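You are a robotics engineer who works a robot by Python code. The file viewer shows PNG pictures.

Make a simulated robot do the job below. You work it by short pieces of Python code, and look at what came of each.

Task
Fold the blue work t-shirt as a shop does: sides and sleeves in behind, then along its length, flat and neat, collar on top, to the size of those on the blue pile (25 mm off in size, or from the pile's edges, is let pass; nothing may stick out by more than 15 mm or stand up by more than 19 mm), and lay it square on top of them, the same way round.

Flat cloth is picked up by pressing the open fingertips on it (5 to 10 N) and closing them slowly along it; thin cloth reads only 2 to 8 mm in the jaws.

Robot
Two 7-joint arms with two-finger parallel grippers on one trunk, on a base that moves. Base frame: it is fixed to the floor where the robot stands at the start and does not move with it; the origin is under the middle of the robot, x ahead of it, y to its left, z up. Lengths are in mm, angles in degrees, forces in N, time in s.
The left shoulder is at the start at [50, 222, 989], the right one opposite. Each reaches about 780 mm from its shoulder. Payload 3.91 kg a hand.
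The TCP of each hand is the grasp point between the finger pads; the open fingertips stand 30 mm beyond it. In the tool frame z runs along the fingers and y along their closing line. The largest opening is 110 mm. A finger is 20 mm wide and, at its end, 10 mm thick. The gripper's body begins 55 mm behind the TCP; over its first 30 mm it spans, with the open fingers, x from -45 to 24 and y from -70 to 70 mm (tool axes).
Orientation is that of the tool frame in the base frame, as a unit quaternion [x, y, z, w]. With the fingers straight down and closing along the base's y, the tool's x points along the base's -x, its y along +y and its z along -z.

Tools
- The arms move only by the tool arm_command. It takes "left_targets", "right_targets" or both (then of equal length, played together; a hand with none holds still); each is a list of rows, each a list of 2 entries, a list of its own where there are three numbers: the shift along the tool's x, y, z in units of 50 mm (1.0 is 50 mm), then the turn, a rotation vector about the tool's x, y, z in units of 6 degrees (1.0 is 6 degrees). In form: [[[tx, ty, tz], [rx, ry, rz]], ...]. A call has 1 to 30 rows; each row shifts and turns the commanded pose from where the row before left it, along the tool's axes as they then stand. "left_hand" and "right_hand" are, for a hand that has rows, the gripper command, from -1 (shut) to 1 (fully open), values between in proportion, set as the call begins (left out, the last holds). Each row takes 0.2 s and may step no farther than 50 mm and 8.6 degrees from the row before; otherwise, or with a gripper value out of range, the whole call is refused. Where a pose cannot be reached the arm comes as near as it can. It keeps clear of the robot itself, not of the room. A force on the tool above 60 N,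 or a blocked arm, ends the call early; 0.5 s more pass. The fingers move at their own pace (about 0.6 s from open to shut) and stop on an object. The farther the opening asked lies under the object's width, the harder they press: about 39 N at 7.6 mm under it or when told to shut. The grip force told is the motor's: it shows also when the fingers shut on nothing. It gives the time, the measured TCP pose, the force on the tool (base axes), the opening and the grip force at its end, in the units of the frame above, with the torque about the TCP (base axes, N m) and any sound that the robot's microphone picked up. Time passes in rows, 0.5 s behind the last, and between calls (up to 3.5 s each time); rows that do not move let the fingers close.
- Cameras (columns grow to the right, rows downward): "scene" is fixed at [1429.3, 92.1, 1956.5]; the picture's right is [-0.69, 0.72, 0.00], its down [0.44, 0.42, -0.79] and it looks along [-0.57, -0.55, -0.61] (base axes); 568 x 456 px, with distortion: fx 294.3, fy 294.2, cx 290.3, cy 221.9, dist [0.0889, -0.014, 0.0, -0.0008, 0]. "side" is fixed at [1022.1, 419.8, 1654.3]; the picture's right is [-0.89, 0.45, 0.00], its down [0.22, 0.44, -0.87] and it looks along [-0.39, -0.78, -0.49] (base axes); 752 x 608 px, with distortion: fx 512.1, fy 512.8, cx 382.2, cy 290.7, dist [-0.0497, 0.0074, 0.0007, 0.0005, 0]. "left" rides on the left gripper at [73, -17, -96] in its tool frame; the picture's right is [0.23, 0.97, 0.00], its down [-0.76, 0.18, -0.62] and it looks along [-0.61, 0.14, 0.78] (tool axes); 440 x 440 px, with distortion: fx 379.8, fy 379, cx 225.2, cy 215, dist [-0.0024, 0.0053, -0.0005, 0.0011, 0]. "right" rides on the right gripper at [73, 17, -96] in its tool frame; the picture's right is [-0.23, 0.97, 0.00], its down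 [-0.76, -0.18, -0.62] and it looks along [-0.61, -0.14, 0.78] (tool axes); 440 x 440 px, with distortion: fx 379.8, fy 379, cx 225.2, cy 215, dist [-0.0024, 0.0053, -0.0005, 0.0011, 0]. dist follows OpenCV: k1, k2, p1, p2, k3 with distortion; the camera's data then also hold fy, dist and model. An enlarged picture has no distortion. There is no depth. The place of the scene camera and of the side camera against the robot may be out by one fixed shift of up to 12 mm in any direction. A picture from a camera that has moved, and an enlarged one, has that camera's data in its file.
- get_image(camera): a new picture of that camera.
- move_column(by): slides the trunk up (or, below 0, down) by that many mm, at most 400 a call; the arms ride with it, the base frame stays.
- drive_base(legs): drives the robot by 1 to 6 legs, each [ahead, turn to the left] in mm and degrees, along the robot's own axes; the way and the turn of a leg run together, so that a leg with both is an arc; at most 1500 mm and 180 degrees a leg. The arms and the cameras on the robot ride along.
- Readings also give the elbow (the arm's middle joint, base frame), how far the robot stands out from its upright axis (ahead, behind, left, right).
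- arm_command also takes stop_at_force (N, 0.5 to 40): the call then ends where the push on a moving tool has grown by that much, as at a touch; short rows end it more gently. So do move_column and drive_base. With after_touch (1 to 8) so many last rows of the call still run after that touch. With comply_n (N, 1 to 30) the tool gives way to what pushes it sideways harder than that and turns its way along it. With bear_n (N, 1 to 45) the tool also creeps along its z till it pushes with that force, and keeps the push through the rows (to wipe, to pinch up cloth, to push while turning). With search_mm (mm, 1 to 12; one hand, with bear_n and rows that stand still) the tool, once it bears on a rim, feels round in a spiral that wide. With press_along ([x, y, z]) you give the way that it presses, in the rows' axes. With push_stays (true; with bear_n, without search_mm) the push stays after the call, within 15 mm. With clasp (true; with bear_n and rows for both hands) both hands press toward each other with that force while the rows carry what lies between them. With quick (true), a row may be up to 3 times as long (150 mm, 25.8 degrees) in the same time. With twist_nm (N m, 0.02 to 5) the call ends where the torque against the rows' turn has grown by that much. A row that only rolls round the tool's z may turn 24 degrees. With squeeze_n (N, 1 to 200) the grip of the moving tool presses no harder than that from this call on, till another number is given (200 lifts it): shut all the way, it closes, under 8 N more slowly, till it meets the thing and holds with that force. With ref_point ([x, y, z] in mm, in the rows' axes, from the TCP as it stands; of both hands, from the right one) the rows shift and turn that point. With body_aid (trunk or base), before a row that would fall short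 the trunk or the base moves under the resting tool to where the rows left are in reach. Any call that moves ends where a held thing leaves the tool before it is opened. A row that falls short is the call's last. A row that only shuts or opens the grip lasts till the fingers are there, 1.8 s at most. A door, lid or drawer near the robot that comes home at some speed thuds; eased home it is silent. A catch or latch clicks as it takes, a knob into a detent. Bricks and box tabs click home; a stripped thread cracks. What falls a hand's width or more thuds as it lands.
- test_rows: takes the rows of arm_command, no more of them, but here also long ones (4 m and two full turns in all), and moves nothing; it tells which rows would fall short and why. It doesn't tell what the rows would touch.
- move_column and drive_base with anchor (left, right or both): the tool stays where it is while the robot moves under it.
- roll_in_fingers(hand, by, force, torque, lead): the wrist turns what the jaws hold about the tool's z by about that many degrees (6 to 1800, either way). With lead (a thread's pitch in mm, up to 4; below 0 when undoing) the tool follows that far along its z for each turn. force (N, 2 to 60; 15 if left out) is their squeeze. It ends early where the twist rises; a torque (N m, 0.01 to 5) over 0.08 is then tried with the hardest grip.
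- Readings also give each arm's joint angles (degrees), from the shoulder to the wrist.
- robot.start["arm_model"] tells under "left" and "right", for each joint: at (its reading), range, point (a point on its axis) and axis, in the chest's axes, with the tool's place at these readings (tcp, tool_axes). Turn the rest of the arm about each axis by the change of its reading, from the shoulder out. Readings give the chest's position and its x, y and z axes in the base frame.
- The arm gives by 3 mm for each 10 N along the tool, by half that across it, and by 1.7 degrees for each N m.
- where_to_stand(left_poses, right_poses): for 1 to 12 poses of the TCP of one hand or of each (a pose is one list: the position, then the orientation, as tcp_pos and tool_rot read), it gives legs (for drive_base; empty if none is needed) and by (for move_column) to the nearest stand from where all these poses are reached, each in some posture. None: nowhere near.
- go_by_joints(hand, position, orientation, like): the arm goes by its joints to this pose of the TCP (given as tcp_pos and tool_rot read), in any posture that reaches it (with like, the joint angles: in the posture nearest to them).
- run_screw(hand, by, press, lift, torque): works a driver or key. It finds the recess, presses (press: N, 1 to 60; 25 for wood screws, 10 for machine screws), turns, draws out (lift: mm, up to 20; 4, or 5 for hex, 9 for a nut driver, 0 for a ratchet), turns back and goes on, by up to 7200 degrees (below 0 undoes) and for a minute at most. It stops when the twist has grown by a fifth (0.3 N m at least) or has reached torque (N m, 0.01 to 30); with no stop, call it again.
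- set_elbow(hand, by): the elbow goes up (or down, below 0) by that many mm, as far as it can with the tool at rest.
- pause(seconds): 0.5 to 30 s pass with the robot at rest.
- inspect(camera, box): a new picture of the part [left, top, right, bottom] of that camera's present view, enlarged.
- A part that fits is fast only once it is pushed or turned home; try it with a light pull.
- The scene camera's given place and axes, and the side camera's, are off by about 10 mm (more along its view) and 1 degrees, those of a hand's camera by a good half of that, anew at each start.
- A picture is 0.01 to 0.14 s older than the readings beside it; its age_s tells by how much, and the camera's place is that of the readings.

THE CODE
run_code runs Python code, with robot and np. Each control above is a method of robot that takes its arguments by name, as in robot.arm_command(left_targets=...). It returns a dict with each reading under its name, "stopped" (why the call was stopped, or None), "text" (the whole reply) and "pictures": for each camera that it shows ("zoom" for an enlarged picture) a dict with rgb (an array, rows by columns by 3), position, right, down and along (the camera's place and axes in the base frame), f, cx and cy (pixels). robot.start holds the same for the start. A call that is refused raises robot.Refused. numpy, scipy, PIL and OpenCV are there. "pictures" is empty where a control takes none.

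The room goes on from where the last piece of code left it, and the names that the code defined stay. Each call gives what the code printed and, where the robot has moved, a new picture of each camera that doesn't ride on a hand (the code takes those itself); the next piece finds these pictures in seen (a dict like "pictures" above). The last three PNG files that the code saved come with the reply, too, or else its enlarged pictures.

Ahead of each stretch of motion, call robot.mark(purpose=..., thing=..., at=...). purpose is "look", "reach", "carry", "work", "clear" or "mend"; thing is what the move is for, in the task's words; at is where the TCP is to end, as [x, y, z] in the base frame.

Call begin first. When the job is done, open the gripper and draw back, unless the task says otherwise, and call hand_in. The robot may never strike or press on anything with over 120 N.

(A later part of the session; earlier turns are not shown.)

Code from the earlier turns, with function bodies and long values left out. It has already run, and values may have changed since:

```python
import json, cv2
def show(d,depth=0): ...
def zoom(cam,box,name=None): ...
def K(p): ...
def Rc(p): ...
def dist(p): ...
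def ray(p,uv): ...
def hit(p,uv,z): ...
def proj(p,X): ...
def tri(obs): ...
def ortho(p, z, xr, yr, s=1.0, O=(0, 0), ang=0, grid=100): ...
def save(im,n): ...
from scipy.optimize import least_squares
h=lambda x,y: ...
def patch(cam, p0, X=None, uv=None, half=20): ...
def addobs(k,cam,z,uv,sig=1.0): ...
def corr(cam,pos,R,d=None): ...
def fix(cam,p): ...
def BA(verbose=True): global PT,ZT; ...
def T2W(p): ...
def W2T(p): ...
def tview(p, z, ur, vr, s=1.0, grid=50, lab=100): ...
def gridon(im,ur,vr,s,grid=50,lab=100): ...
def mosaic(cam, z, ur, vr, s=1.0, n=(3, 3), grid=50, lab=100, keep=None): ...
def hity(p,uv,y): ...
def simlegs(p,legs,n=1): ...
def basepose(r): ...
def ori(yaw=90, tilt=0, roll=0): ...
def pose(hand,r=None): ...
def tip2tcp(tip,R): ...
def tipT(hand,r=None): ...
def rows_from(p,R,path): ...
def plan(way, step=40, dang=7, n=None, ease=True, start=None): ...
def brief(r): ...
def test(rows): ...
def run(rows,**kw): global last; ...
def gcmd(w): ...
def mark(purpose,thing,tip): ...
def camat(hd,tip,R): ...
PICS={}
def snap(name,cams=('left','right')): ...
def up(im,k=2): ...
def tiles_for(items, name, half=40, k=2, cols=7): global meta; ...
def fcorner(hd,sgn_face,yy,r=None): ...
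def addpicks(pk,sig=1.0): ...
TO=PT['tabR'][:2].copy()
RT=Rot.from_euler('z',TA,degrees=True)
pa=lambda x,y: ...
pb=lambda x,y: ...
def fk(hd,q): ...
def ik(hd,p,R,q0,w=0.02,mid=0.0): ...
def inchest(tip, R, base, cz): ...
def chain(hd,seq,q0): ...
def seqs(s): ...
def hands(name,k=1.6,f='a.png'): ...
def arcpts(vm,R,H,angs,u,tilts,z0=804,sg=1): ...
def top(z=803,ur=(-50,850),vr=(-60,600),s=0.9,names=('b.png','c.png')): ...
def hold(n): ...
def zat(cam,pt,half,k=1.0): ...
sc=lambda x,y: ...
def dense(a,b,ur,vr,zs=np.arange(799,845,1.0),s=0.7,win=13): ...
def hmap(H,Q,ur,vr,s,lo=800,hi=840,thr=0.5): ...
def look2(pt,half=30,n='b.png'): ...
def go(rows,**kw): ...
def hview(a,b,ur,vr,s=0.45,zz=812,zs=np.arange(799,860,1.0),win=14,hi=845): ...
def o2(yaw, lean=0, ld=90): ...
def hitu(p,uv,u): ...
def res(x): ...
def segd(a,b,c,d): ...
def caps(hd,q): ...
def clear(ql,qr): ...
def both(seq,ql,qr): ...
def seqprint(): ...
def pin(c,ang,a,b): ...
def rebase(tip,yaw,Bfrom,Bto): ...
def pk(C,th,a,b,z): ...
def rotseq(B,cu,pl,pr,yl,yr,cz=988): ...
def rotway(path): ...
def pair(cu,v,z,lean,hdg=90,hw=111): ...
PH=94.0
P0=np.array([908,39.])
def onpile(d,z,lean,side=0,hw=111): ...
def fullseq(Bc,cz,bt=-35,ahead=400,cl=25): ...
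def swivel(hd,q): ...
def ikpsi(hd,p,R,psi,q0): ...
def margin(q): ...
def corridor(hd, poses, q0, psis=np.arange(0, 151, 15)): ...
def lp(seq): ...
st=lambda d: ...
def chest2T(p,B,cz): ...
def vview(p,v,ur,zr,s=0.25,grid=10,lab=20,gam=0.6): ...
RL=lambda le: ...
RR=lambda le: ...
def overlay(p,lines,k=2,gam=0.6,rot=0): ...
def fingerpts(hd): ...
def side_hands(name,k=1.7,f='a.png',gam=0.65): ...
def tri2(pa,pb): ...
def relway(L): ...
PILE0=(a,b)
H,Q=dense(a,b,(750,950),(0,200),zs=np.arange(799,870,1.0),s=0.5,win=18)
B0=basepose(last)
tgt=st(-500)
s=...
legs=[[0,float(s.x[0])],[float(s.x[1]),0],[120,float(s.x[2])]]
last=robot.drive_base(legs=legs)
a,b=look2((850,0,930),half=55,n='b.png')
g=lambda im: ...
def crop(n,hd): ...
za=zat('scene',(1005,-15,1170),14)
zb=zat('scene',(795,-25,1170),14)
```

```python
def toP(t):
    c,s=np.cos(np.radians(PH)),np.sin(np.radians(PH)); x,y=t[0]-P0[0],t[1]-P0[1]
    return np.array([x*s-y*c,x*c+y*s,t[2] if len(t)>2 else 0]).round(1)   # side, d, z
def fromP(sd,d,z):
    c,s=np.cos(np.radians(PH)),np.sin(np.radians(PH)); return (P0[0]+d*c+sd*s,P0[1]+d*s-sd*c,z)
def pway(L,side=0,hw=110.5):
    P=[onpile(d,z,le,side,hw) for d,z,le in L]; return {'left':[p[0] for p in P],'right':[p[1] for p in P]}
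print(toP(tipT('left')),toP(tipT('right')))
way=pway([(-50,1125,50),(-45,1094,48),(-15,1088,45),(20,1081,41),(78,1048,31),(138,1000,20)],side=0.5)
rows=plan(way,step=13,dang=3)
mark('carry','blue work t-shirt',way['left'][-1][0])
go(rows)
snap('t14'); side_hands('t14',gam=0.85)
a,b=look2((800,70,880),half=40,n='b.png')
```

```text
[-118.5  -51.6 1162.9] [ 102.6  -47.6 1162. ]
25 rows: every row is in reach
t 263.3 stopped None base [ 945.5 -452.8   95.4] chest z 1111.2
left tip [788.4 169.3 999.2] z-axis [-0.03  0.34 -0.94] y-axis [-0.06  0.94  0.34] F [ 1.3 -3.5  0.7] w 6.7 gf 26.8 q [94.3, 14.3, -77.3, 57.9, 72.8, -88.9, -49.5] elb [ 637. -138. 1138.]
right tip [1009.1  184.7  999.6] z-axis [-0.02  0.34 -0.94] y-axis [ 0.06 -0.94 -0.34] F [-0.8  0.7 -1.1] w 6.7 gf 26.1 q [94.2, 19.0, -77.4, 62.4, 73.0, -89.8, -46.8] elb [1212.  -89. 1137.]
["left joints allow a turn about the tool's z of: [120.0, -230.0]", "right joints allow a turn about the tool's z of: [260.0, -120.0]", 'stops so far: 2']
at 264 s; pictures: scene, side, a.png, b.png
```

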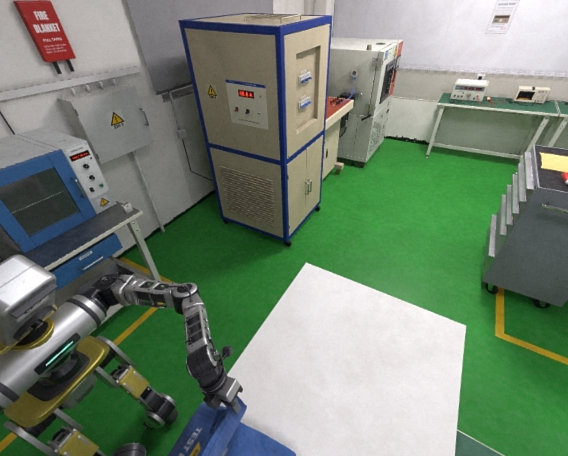

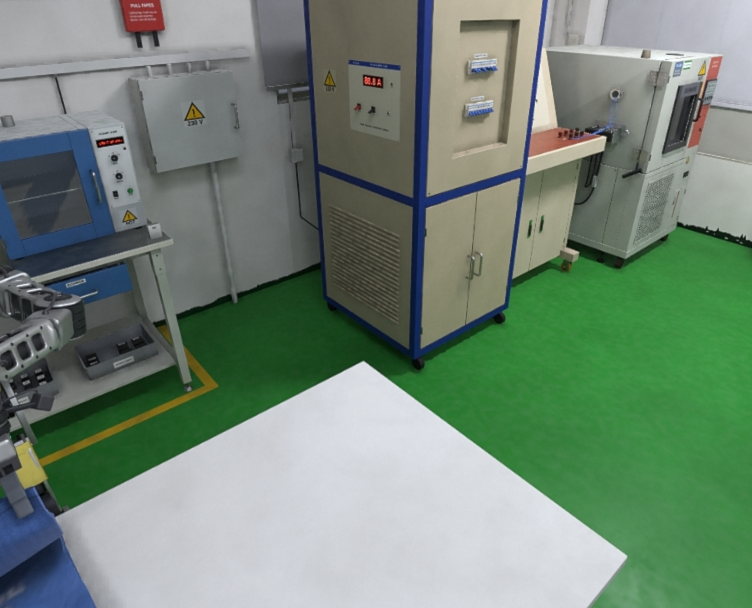

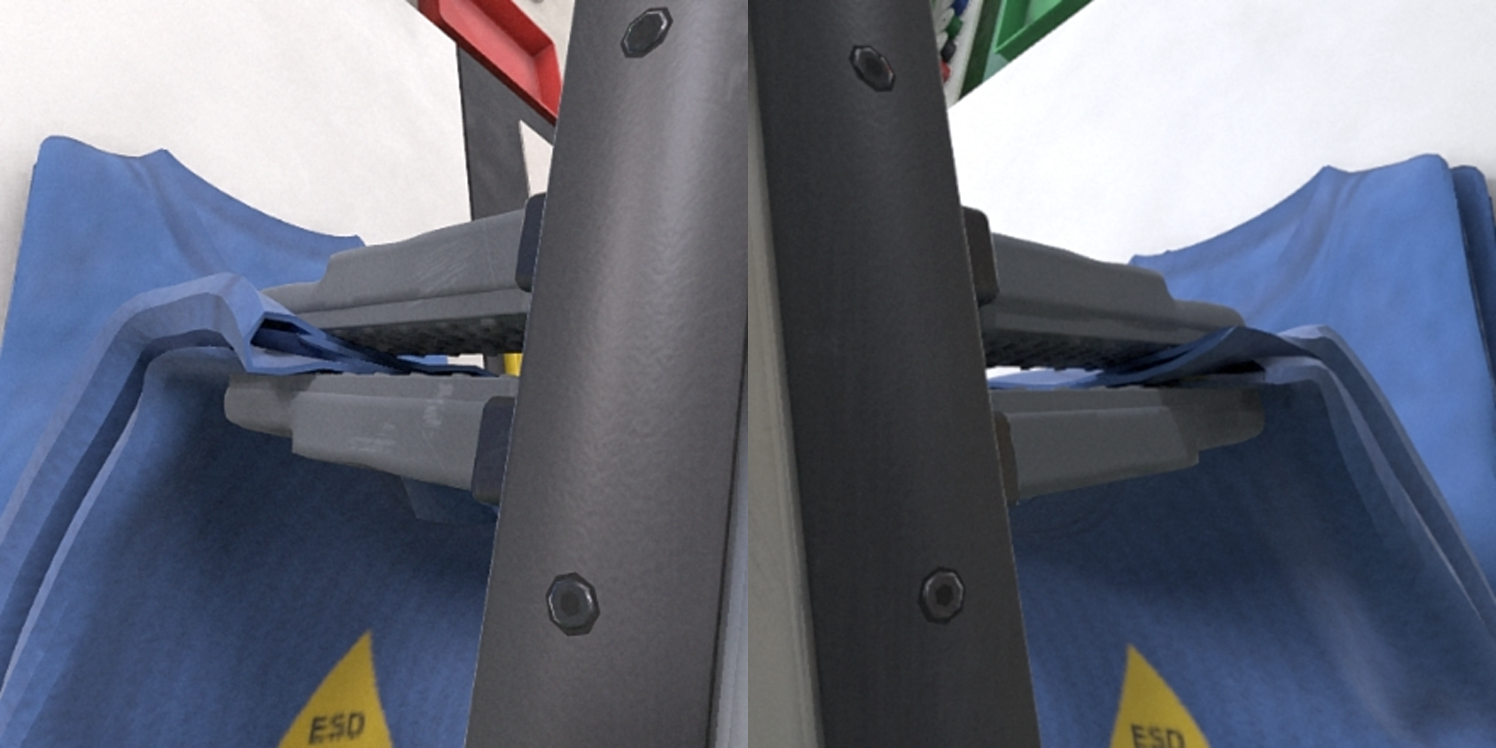

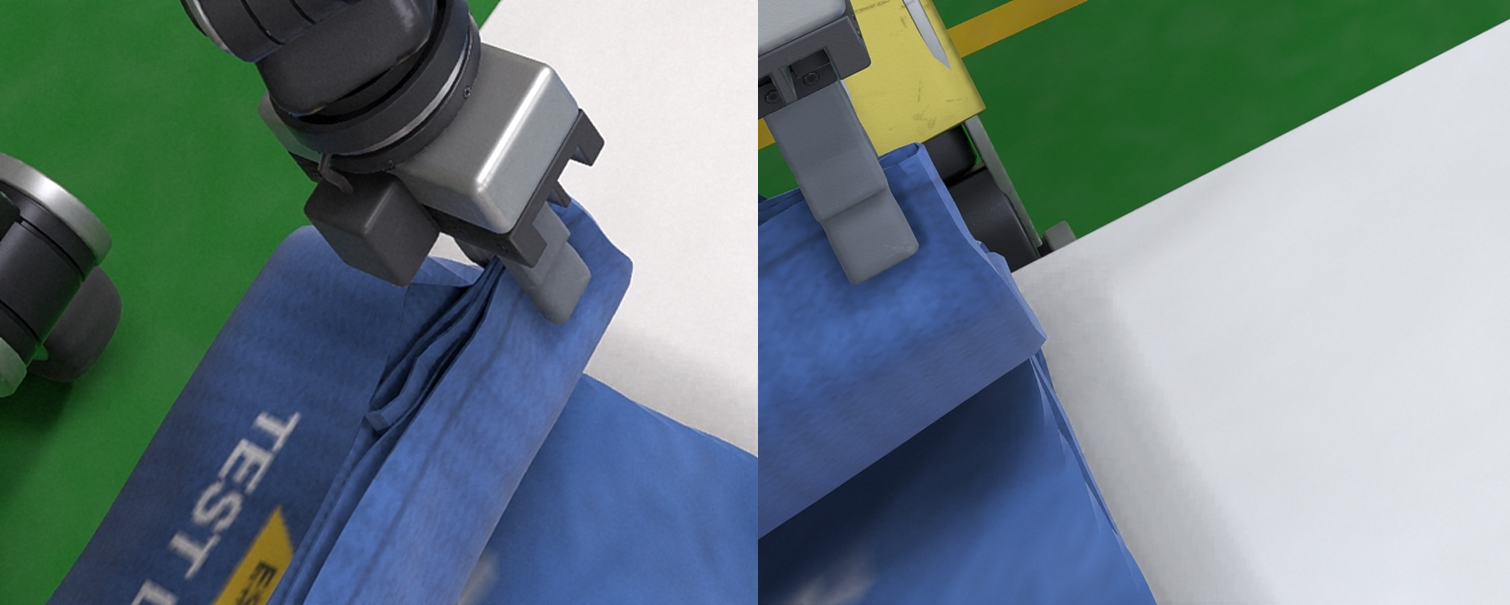

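```python
def pview(p,z,sr=(-180,180),dr=(-80,400),s=0.6,grid=20,lab=40,gam=0.8):
    Sd,Dd=np.meshgrid(np.arange(sr[0],sr[1],s),np.arange(dr[1],dr[0],-s))
    U,V,_=fromP(Sd.ravel(),Dd.ravel(),0)
    W=RT.apply(np.stack([U,V,np.full(U.size,z)],1))+np.array([TO[0],TO[1],0])
    uv=proj(p,W).reshape(*Sd.shape,2).astype(np.float32)
    im=cv2.remap(p['rgb'],uv[...,0],uv[...,1],cv2.INTER_CUBIC); im=(255*(im/255.)**gam).astype(np.uint8); o=im.copy()
    for u in range(int(np.ceil(sr[0]/grid)*grid),int(sr[1]),grid): cv2.line(o,(int((u-sr[0])/s),0),(int((u-sr[0])/s),o.shape[0]),(255,255,0),1)
    for v in range(int(np.ceil(dr[0]/grid)*grid),int(dr[1]),grid): cv2.line(o,(0,int((dr[1]-v)/s)),(o.shape[1],int((dr[1]-v)/s)),(255,255,0),1)
    im=cv2.addWeighted(im,.8,o,.2,0)
    for u in range(int(np.ceil(sr[0]/lab)*lab),int(sr[1]),lab): cv2.putText(im,str(u),(int((u-sr[0])/s)+2,12),0,.4,(255,0,0),1)
    for v in range(int(np.ceil(dr[0]/lab)*lab),int(dr[1]),lab): cv2.putText(im,str(v),(2,int((dr[1]-v)/s)-2),0,.4,(255,0,0),1)
    return im
a=zat('scene',(850,50,850),50)
save(np.hstack([pview(a,845,(-180,60),(-100,200),0.45),pview(PILE0[0],835,(-180,60),(-100,200),0.45)]),'a.png')
pl,pr=fix('left',PICS[('t14','left')]),fix('right',PICS[('t14','right')])
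save(np.hstack([pview(pl,833,(-180,180),(180,400),0.5),pview(pr,833,(-180,180),(180,400),0.5)]),'b.png')
```

```text
at 264 s; pictures: a.png, b.png
```

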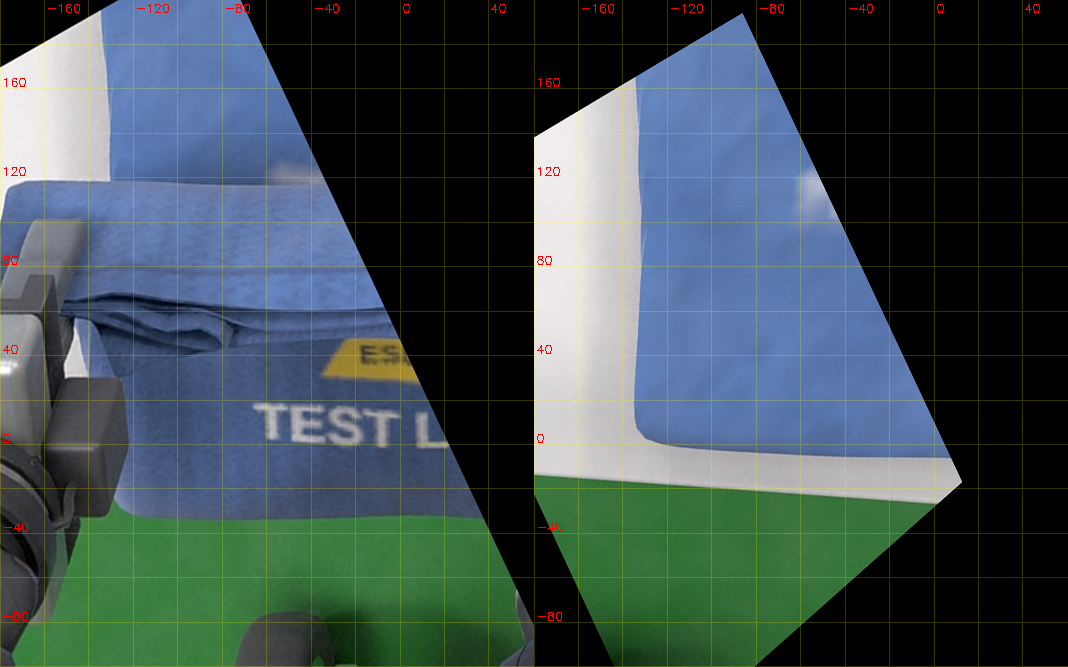

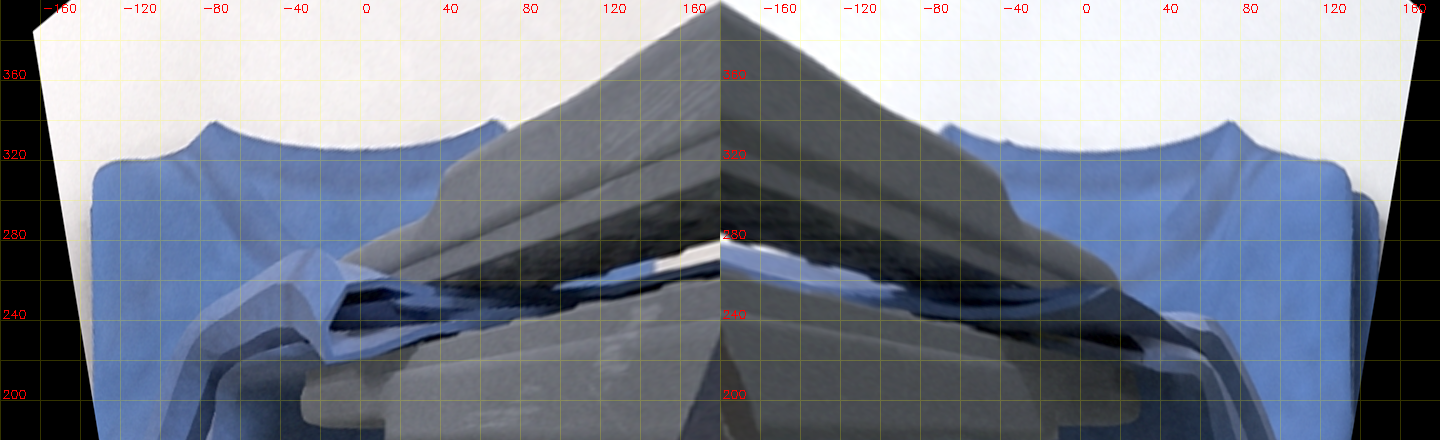

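```python
print([l for l in last['text'].split('\n') if l.startswith('stands out')], [l for l in robot.start.get('text','').split('\n') if 'stands out' in l])
# hand pictures t6 saw the legs from two places
pl,pr=fix('left',PICS[('t6','left')]),fix('right',PICS[('t6','right')])
save(np.hstack([up(pl['rgb'][::-1,::-1],2),up(pr['rgb'][::-1,::-1],2)]),'a.png')
save(up(zat('scene',(800,-300,300),70)['rgb'],1.6),'b.png')
```

```text
['stands out: [660.0, 290.0, 350.0, 370.0]'] ['stands out: [500.0, 290.0, 320.0, 480.0]']
at 264 s; pictures: a.png, b.png
```

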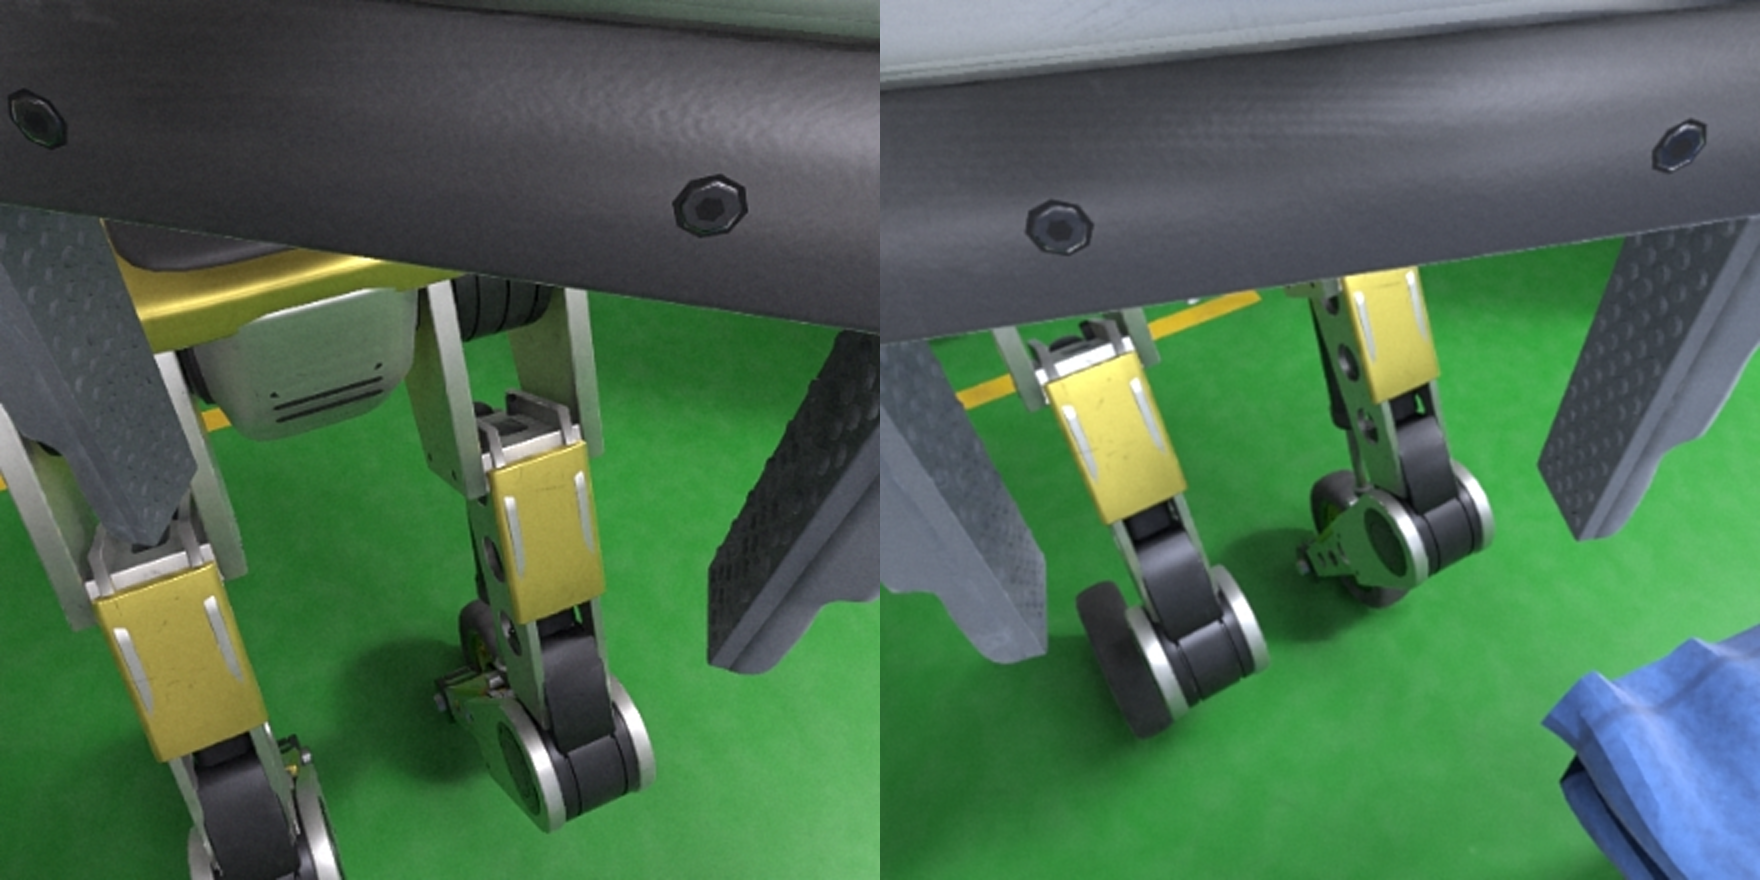

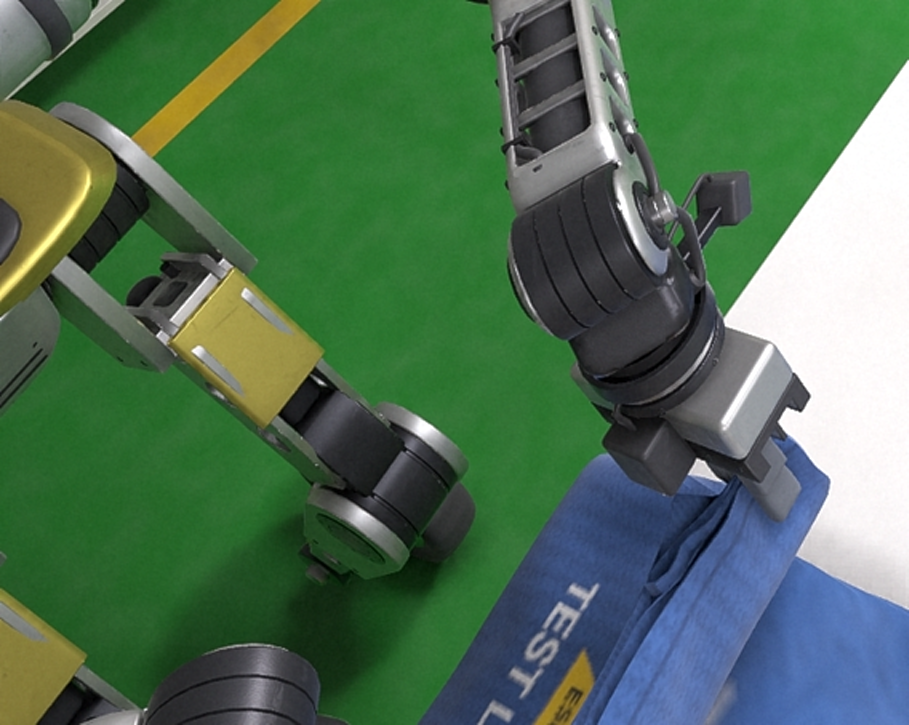

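```python
def un(x,y,k=2): return np.array([439-((x+.5)/k-.5),439-((y+.5)/k-.5)])
B6=(394.1,-451.2,90.1)
for nm,pa,pb in [('inner disc centre',(522,763),(1385-880,538)),('outer rim front',(652,770),(1491-880,522)),('inner rim front',(556,815),(1424-880,572)),('yellow low in',(520,622),(1377-880,402))]:
    X,e=tri([(pl,un(*pa)),(pr,un(*pb))]); X=W2T(X); print(nm,'ahead',round(X[1]-B6[1]),'left',round(B6[0]-X[0]),'z',round(X[2]),e)
p1=fix('right',PICS[('s1','right')]); p2=fix('right',PICS[('s2','right')])
print('foot',W2T(hit(p1,un(1346-748,660,1.7),0)[0]),W2T(hit(p1,un(1393-748,650,1.7),0)[0]))
save(up(p1['rgb'][::-1,::-1][230:420,280:440],4),'a.png')
```

```text
inner disc centre ahead 145 left 74 z 461 [array([3.5, 0.8]), array([-2.9, -0.2])]
outer rim front ahead 191 left 152 z 488 [array([3.1, 0.6]), array([-2.5,  0.1])]
inner rim front ahead 187 left 85 z 454 [array([1.6, 0.4]), array([-1.3, -0.1])]
yellow low in ahead 96 left 85 z 592 [array([2.2, 0.5]), array([-1.8, -0.2])]
foot [1075.44572545   38.32424437    0.        ] [1164.42336598   35.48500987    0.        ]
at 264 s; pictures: a.png
```

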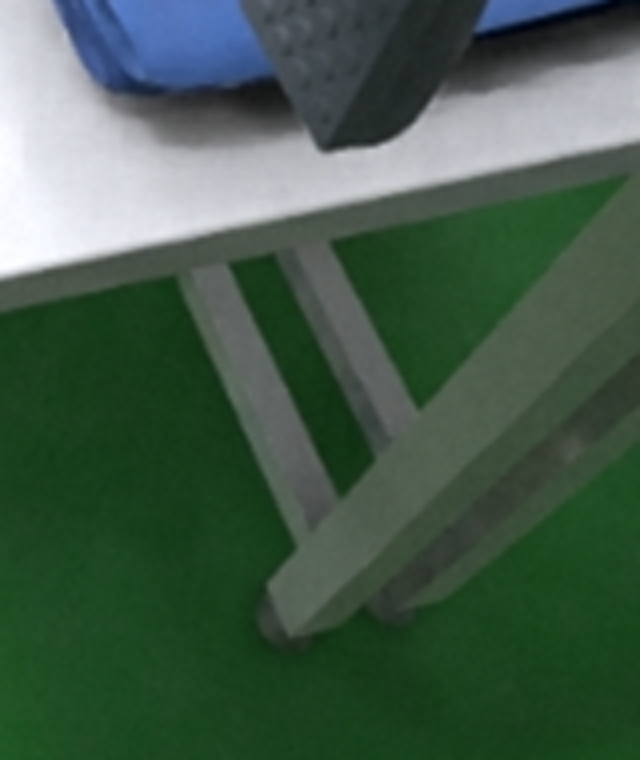

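```python
B0=basepose(last); print(simlegs(B0,[[165,12.5],[168,-14.5]]))
mark('carry','blue work t-shirt',onpile(278,852,-35)[0][0])
last=robot.drive_base(legs=[[165,12.5]],anchor='both'); brief(last)
print(toP(tipT('left')),toP(tipT('right')))
snap('t15'); side_hands('t15',gam=0.85)
a=zat('scene',(850,50,850),50)
save(pview(a,845,(-180,60),(-100,200),0.45),'b.png')
```

```text
[(912, -291, np.float64(107.9)), (881, -127, np.float64(93.4))]
t 267.7 stopped None base [ 909.5 -288.8  108.1] chest z 1115.4
left tip [ 788.3  170.4 1000.1] z-axis [-0.02  0.34 -0.94] y-axis [-0.07  0.94  0.34] F [-0.3 -0.8  0.5] w 6.4 gf 27.2 q [92.4, 12.1, -75.7, 93.5, 74.7, -96.7, -25.1] elb [ 552.  -44. 1133.]
right tip [1008.9  186.1 1000.2] z-axis [-0.02  0.34 -0.94] y-axis [ 0.07 -0.94 -0.34] F [-0.6 -0.4 -1.4] w 6.7 gf 25.9 q [90.7, 58.6, -71.1, 123.3, 81.1, -101.7, -14.9] elb [1286.   63. 1124.]
['stops so far: 2']
[-110.2  139.5 1000.1] [ 110.9  139.7 1000.2]
at 269 s; pictures: scene, side, a.png, b.png
```

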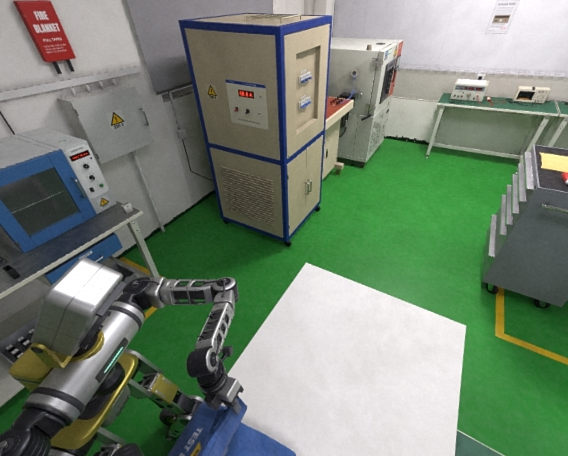

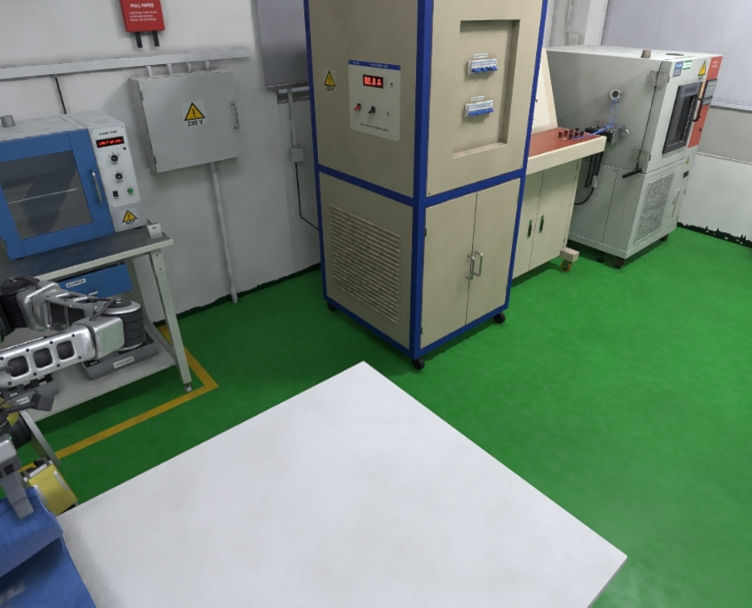

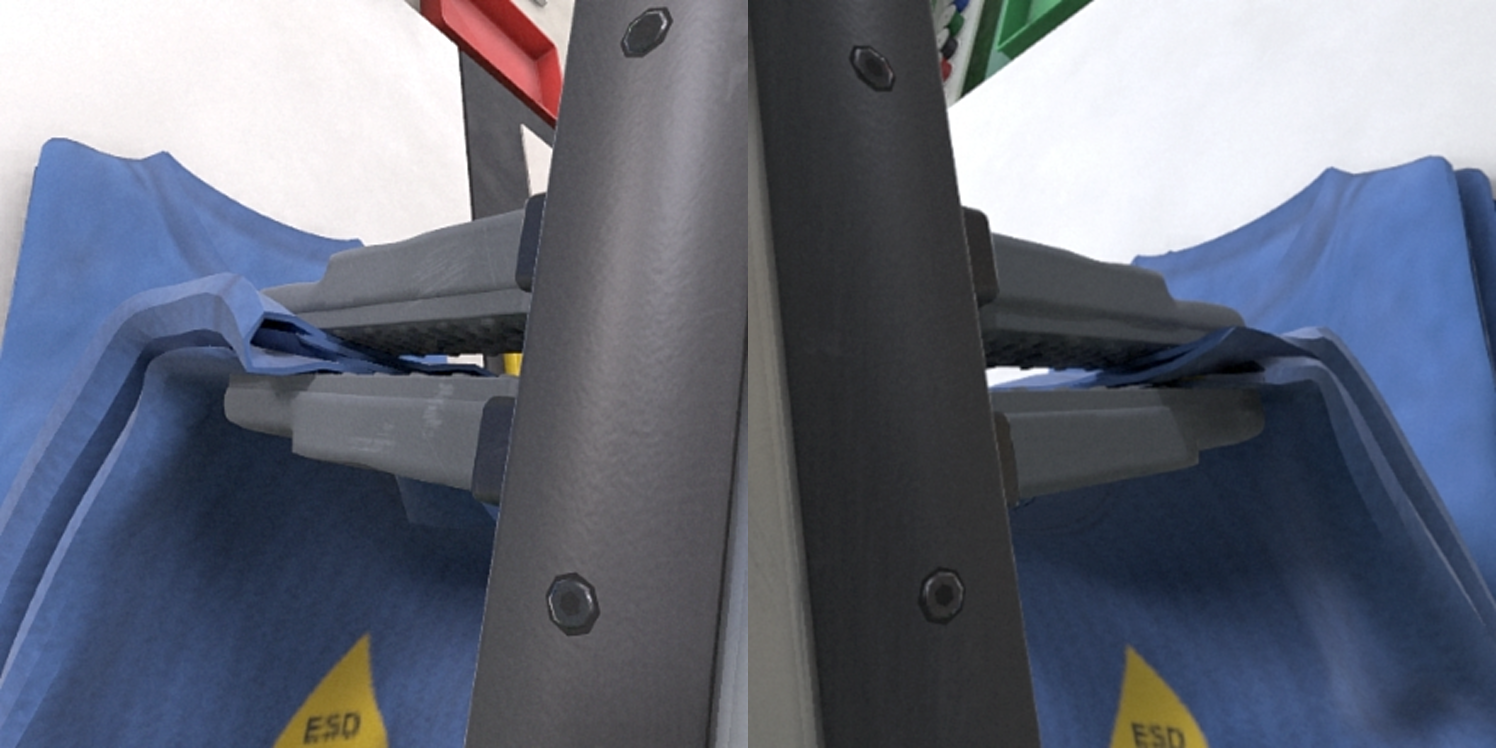

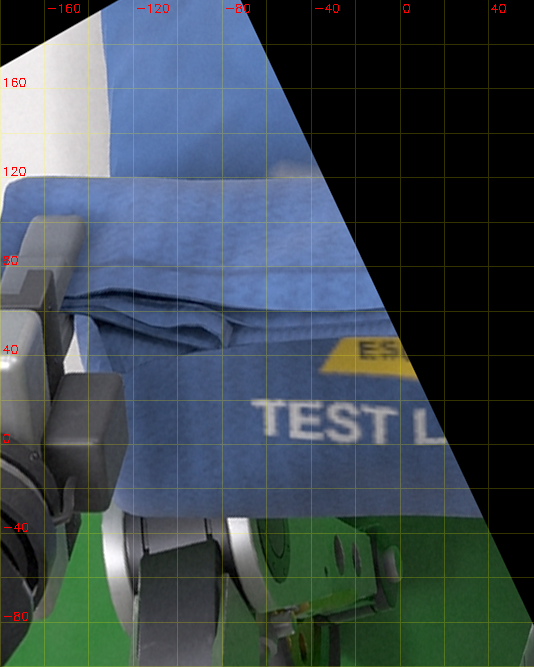

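```python
way=pway([(172,984,12),(200,965,5)],side=2)
go(plan(way,step=12,dang=3))
B0=basepose(last); print(simlegs(B0,[[168,-14.5]]))
last=robot.drive_base(legs=[[168,-14.5]],anchor='both'); brief(last)
print(toP(tipT('left')),toP(tipT('right')))
snap('t16'); side_hands('t16',gam=0.85)
a=zat('scene',(850,80,850),55)
pl,pr=fix('left',PICS[('t16','left')]),fix('right',PICS[('t16','right')])
save(pview(a,845,(-180,60),(-100,260),0.5),'b.png')
save(np.hstack([pview(pl,840,(-180,180),(-60,400),0.6),pview(pr,840,(-180,180),(-60,400),0.6)]),'c.png')
```

```text
7 rows: every row is in reach
t 270.5 stopped None base [ 909.5 -288.7  108.1] chest z 1115.4
left tip [785.8 230.6 964.6] z-axis [-0.    0.09 -1.  ] y-axis [-0.07  0.99  0.09] F [-1.4 -3.7  0.3] w 6.7 gf 26.9 q [91.4, -2.1, -76.7, 56.0, 80.2, -97.9, -46.8] elb [ 621.  -19. 1127.]
right tip [1006.5  246.1  964.7] z-axis [-0.    0.09 -1.  ] y-axis [ 0.07 -0.99 -0.09] F [-0.7 -1.1  0.2] w 6.7 gf 26.5 q [87.3, 50.4, -73.4, 97.1, 85.3, -102.0, -30.9] elb [1250.   87. 1111.]
["left joints allow a turn about the tool's z of: [120.0, -220.0]", "right joints allow a turn about the tool's z of: [200.0, -140.0]", 'stops so far: 2']
[(878, -124, np.float64(93.6))]
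t 275.2 stopped stopped in leg 1: the robot was blocked (the scanner: something stands in the base's way); the commanded pose is now the measured one base [ 892.  -225.   102.4] chest z 1114.9
left tip [785.2 230.3 964.6] z-axis [-0.01  0.09 -1.  ] y-axis [-0.07  0.99  0.09] F [ 2.8 -2.   0.4] w 6.4 gf 27.2 q [88.8, 12.8, -75.4, 84.9, 83.0, -101.9, -27.9] elb [ 557.   52. 1114.]
right tip [1004.9  246.4  964.9] z-axis [-0.    0.08 -1.  ] y-axis [ 0.07 -0.99 -0.08] F [ 0.2 -0.3 -0.8] w 6.7 gf 25.7 q [86.6, 49.0, -72.3, 107.7, 87.9, -103.3, -24.1] elb [1262.  119. 1108.]
['stops so far: 3', "stopped in leg 1: the robot was blocked (the scanner: something stands in the base's way); the commanded pose is now the measured one"]
[-109.1  199.4  964.6] [111.1 200.2 964.9]
at 276 s; pictures: scene, side, a.png, b.png, c.png
```

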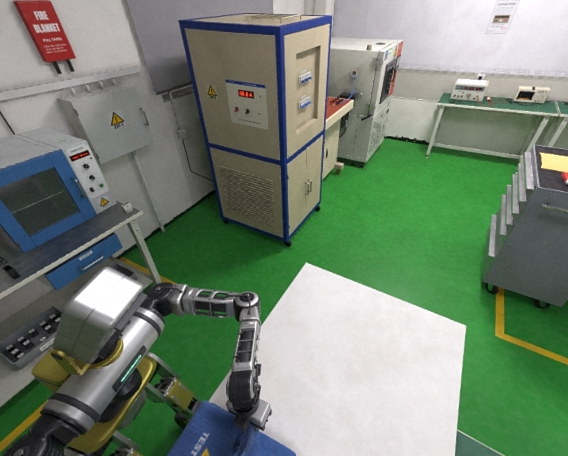

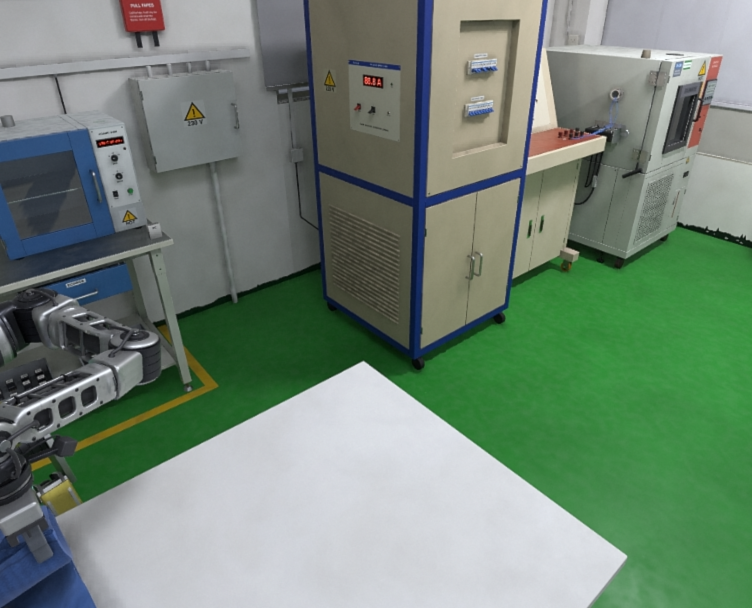

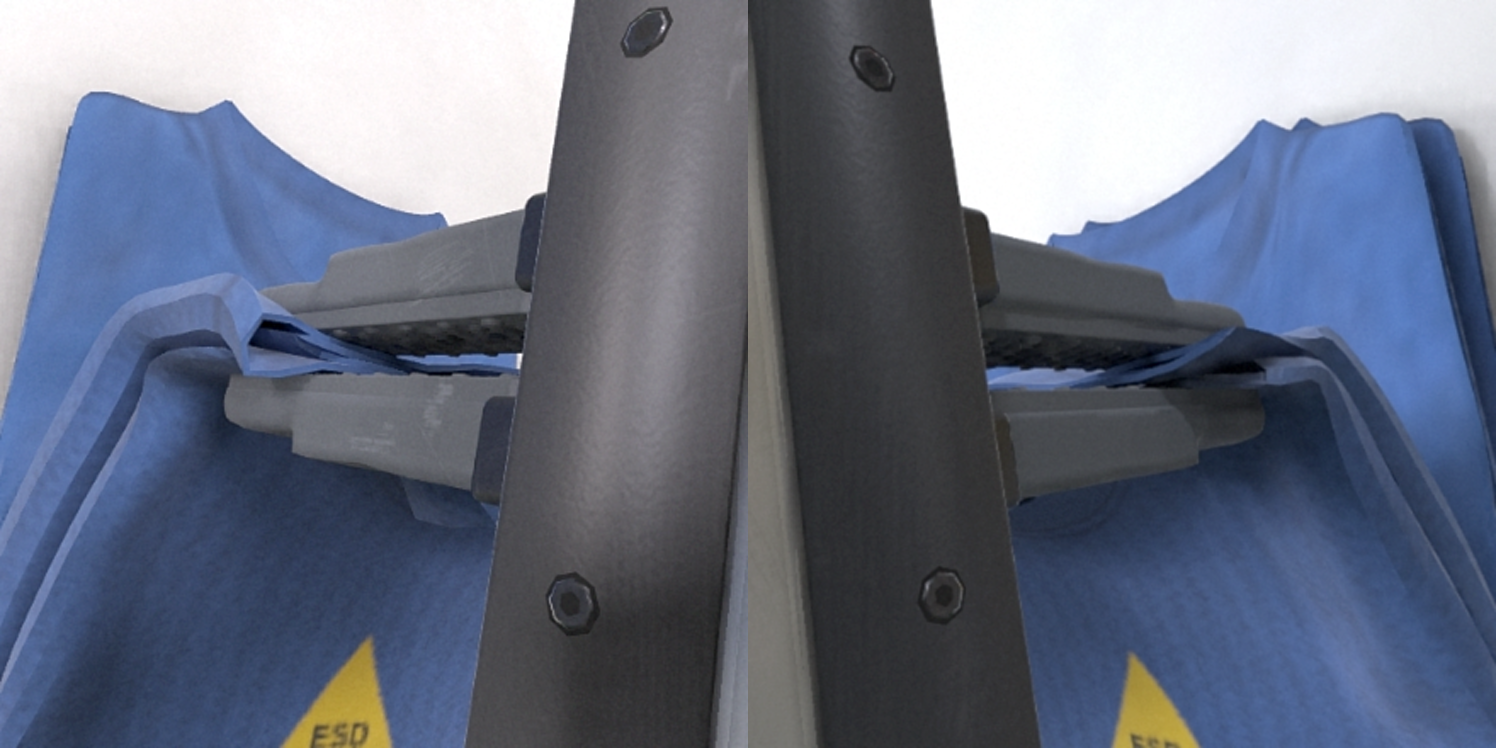

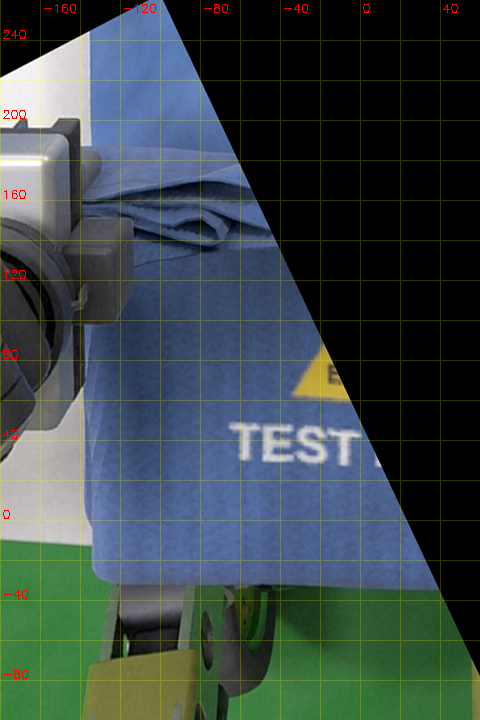

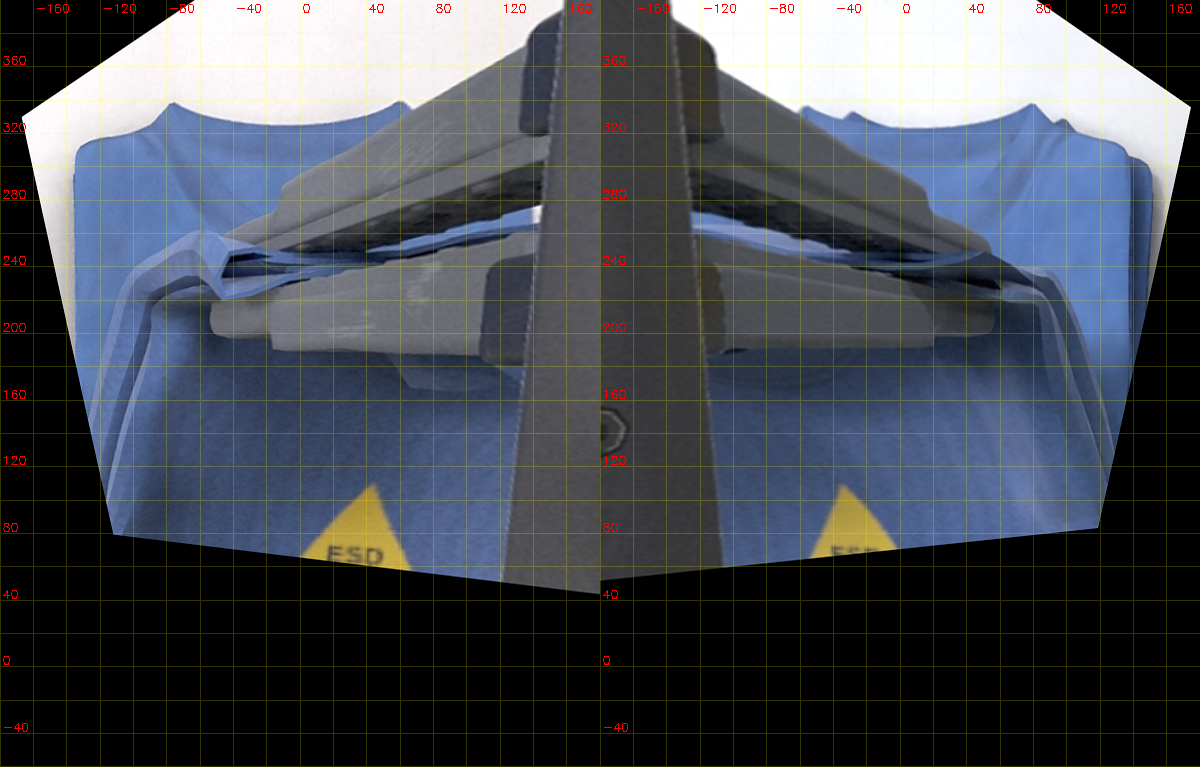

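```python
last=robot.drive_base(legs=[[0,-11],[28,0]],anchor='both'); brief(last)
print(toP(tipT('left')),toP(tipT('right')))
Bc=basepose(last); cz=last['chest position'][2]
for bt in(-15,-20,-25,-30):
    way=pway([(245,915,-5),(270,880,bt*.7),(281,858,bt)],side=2); print(bt); t=test(plan(way,step=12,dang=3))
```

```text
t 279.8 stopped stopped in leg 2: the robot was blocked (the scanner: something stands in the base's way); the commanded pose is now the measured one base [ 894.6 -229.2   91.2] chest z 1114.9
left tip [784.5 230.2 964.7] z-axis [-0.01  0.09 -1.  ] y-axis [-0.07  0.99  0.09] F [ 3.2 -1.4  1.4] w 6.4 gf 27.1 q [86.6, 28.3, -72.6, 97.4, 84.0, -104.5, -20.2] elb [ 539.   85. 1105.]
right tip [1004.   246.9  964.8] z-axis [-0.    0.08 -1.  ] y-axis [ 0.07 -0.99 -0.08] F [ 0.  -0.4 -0.4] w 6.7 gf 25.9 q [87.7, 31.9, -73.9, 96.0, 85.3, -102.9, -30.1] elb [1248.   94. 1110.]
['stops so far: 4', "stopped in leg 2: the robot was blocked (the scanner: something stands in the base's way); the commanded pose is now the measured one"]
[-109.9  199.4  964.7] [110.3 200.7 964.8]
-15
13 rows: every row is in reach
-20
13 rows: every row is in reach
-25
15 rows: left hand would fall short: row 15 (row 15: the arm is stretched; short by 6.0 mm and 1.0 degrees; no clear posture reaches the last pose from here; it does with the base 100.0 mm ahead and 0.0 to the left; it does with the tool turned by [29.0, 9.0, 0.0] degrees about the base axes; with body_aid the robot looks for a place from which the rows are in reach)
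right hand would fall short: row 14, 15 (row 14: the arm is stretched; short by 8.0 mm and 2.0 degrees; no clear posture reaches the last pose from here; it does with the base 100.0 mm ahead and 0.0 to the left; it does with the tool turned by [29.0, 9.0, 0.0] degrees about the base axes; with body_aid the robot looks for a place from which the rows are in reach)
-30
17 rows: left hand would fall short: row 15, 16, 17 (row 15: the arm is stretched; short by 6.0 mm and 2.0 degrees; no clear posture reaches the last pose from here; it does with the base 100.0 mm ahead and 0.0 to the left; it does with the tool turned by [29.0, 9.0, 0.0] degrees about the base axes; with body_aid the robot looks for a place from which the rows are in reach)
right hand would fall short: row 14, 15, 16, 17 (row 14: the arm is stretched; short by 7.0 mm and 2.0 degrees; no clear posture reaches the last pose from here; it does with the base 100.0 mm ahead and 0.0 to the left; it does with the tool turned by [29.0, 9.0, 0.0] degrees about the base axes; with body_aid the robot looks for a place from which the rows are in reach)
at 280 s; pictures: scene, side
```

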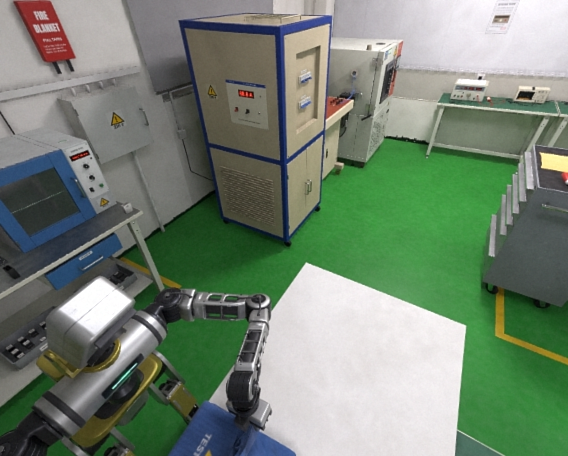

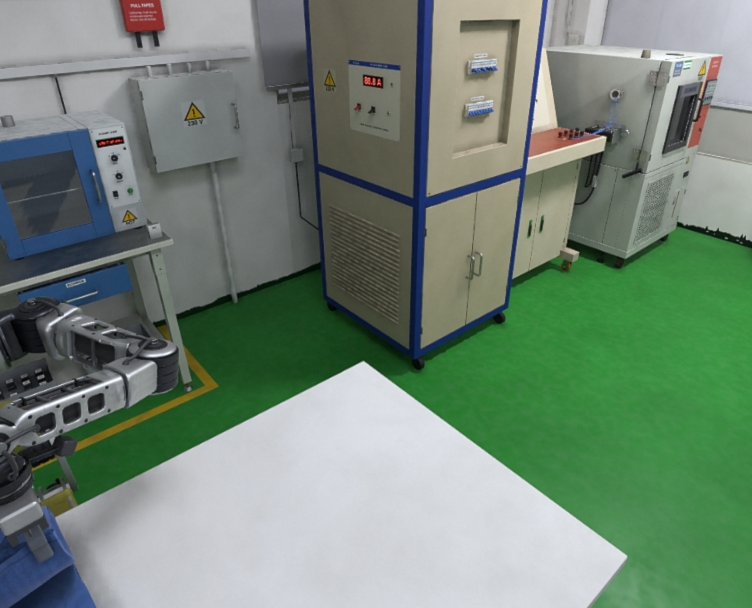

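```python
way=pway([(222,950,0),(243,926,-6),(263,896,-13)],side=2.5)
mark('carry','blue work t-shirt',onpile(278,862,-19)[0][0])
go(plan(way,step=11,dang=3))
print(toP(tipT('left')),toP(tipT('right')))
snap('t17'); side_hands('t17',gam=0.85)
a=zat('scene',(850,80,850),55)
pl,pr=fix('left',PICS[('t17','left')]),fix('right',PICS[('t17','right')])
save(pview(a,850,(-180,60),(-100,260),0.5),'b.png')
save(np.hstack([pview(pl,840,(-180,180),(-60,400),0.6),pview(pr,840,(-180,180),(-60,400),0.6)]),'c.png')
```

```text
10 rows: every row is in reach
t 282.3 stopped None base [ 894.6 -229.3   91.2] chest z 1114.8
left tip [781.9 293.3 896.3] z-axis [ 0.02 -0.22 -0.97] y-axis [-0.06  0.97 -0.22] F [-1.6 -2.2  1.2] w 6.4 gf 27.2 q [84.4, 13.8, -79.0, 55.6, 89.1, -104.1, -45.1] elb [ 611.  108. 1090.]
right tip [1002.   308.5  896.6] z-axis [ 0.02 -0.22 -0.97] y-axis [ 0.07 -0.97  0.23] F [ 1.2 -0.2  0.7] w 6.7 gf 25.8 q [84.3, 14.4, -78.1, 52.7, 86.8, -105.6, -54.0] elb [1162.  121. 1090.]
["left joints allow a turn about the tool's z of: [120.0, -210.0]", "right joints allow a turn about the tool's z of: [220.0, -110.0]", 'stops so far: 4']
[-108.   262.5  896.3] [112.6 262.3 896.6]
at 283 s; pictures: scene, side, a.png, b.png, c.png
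```

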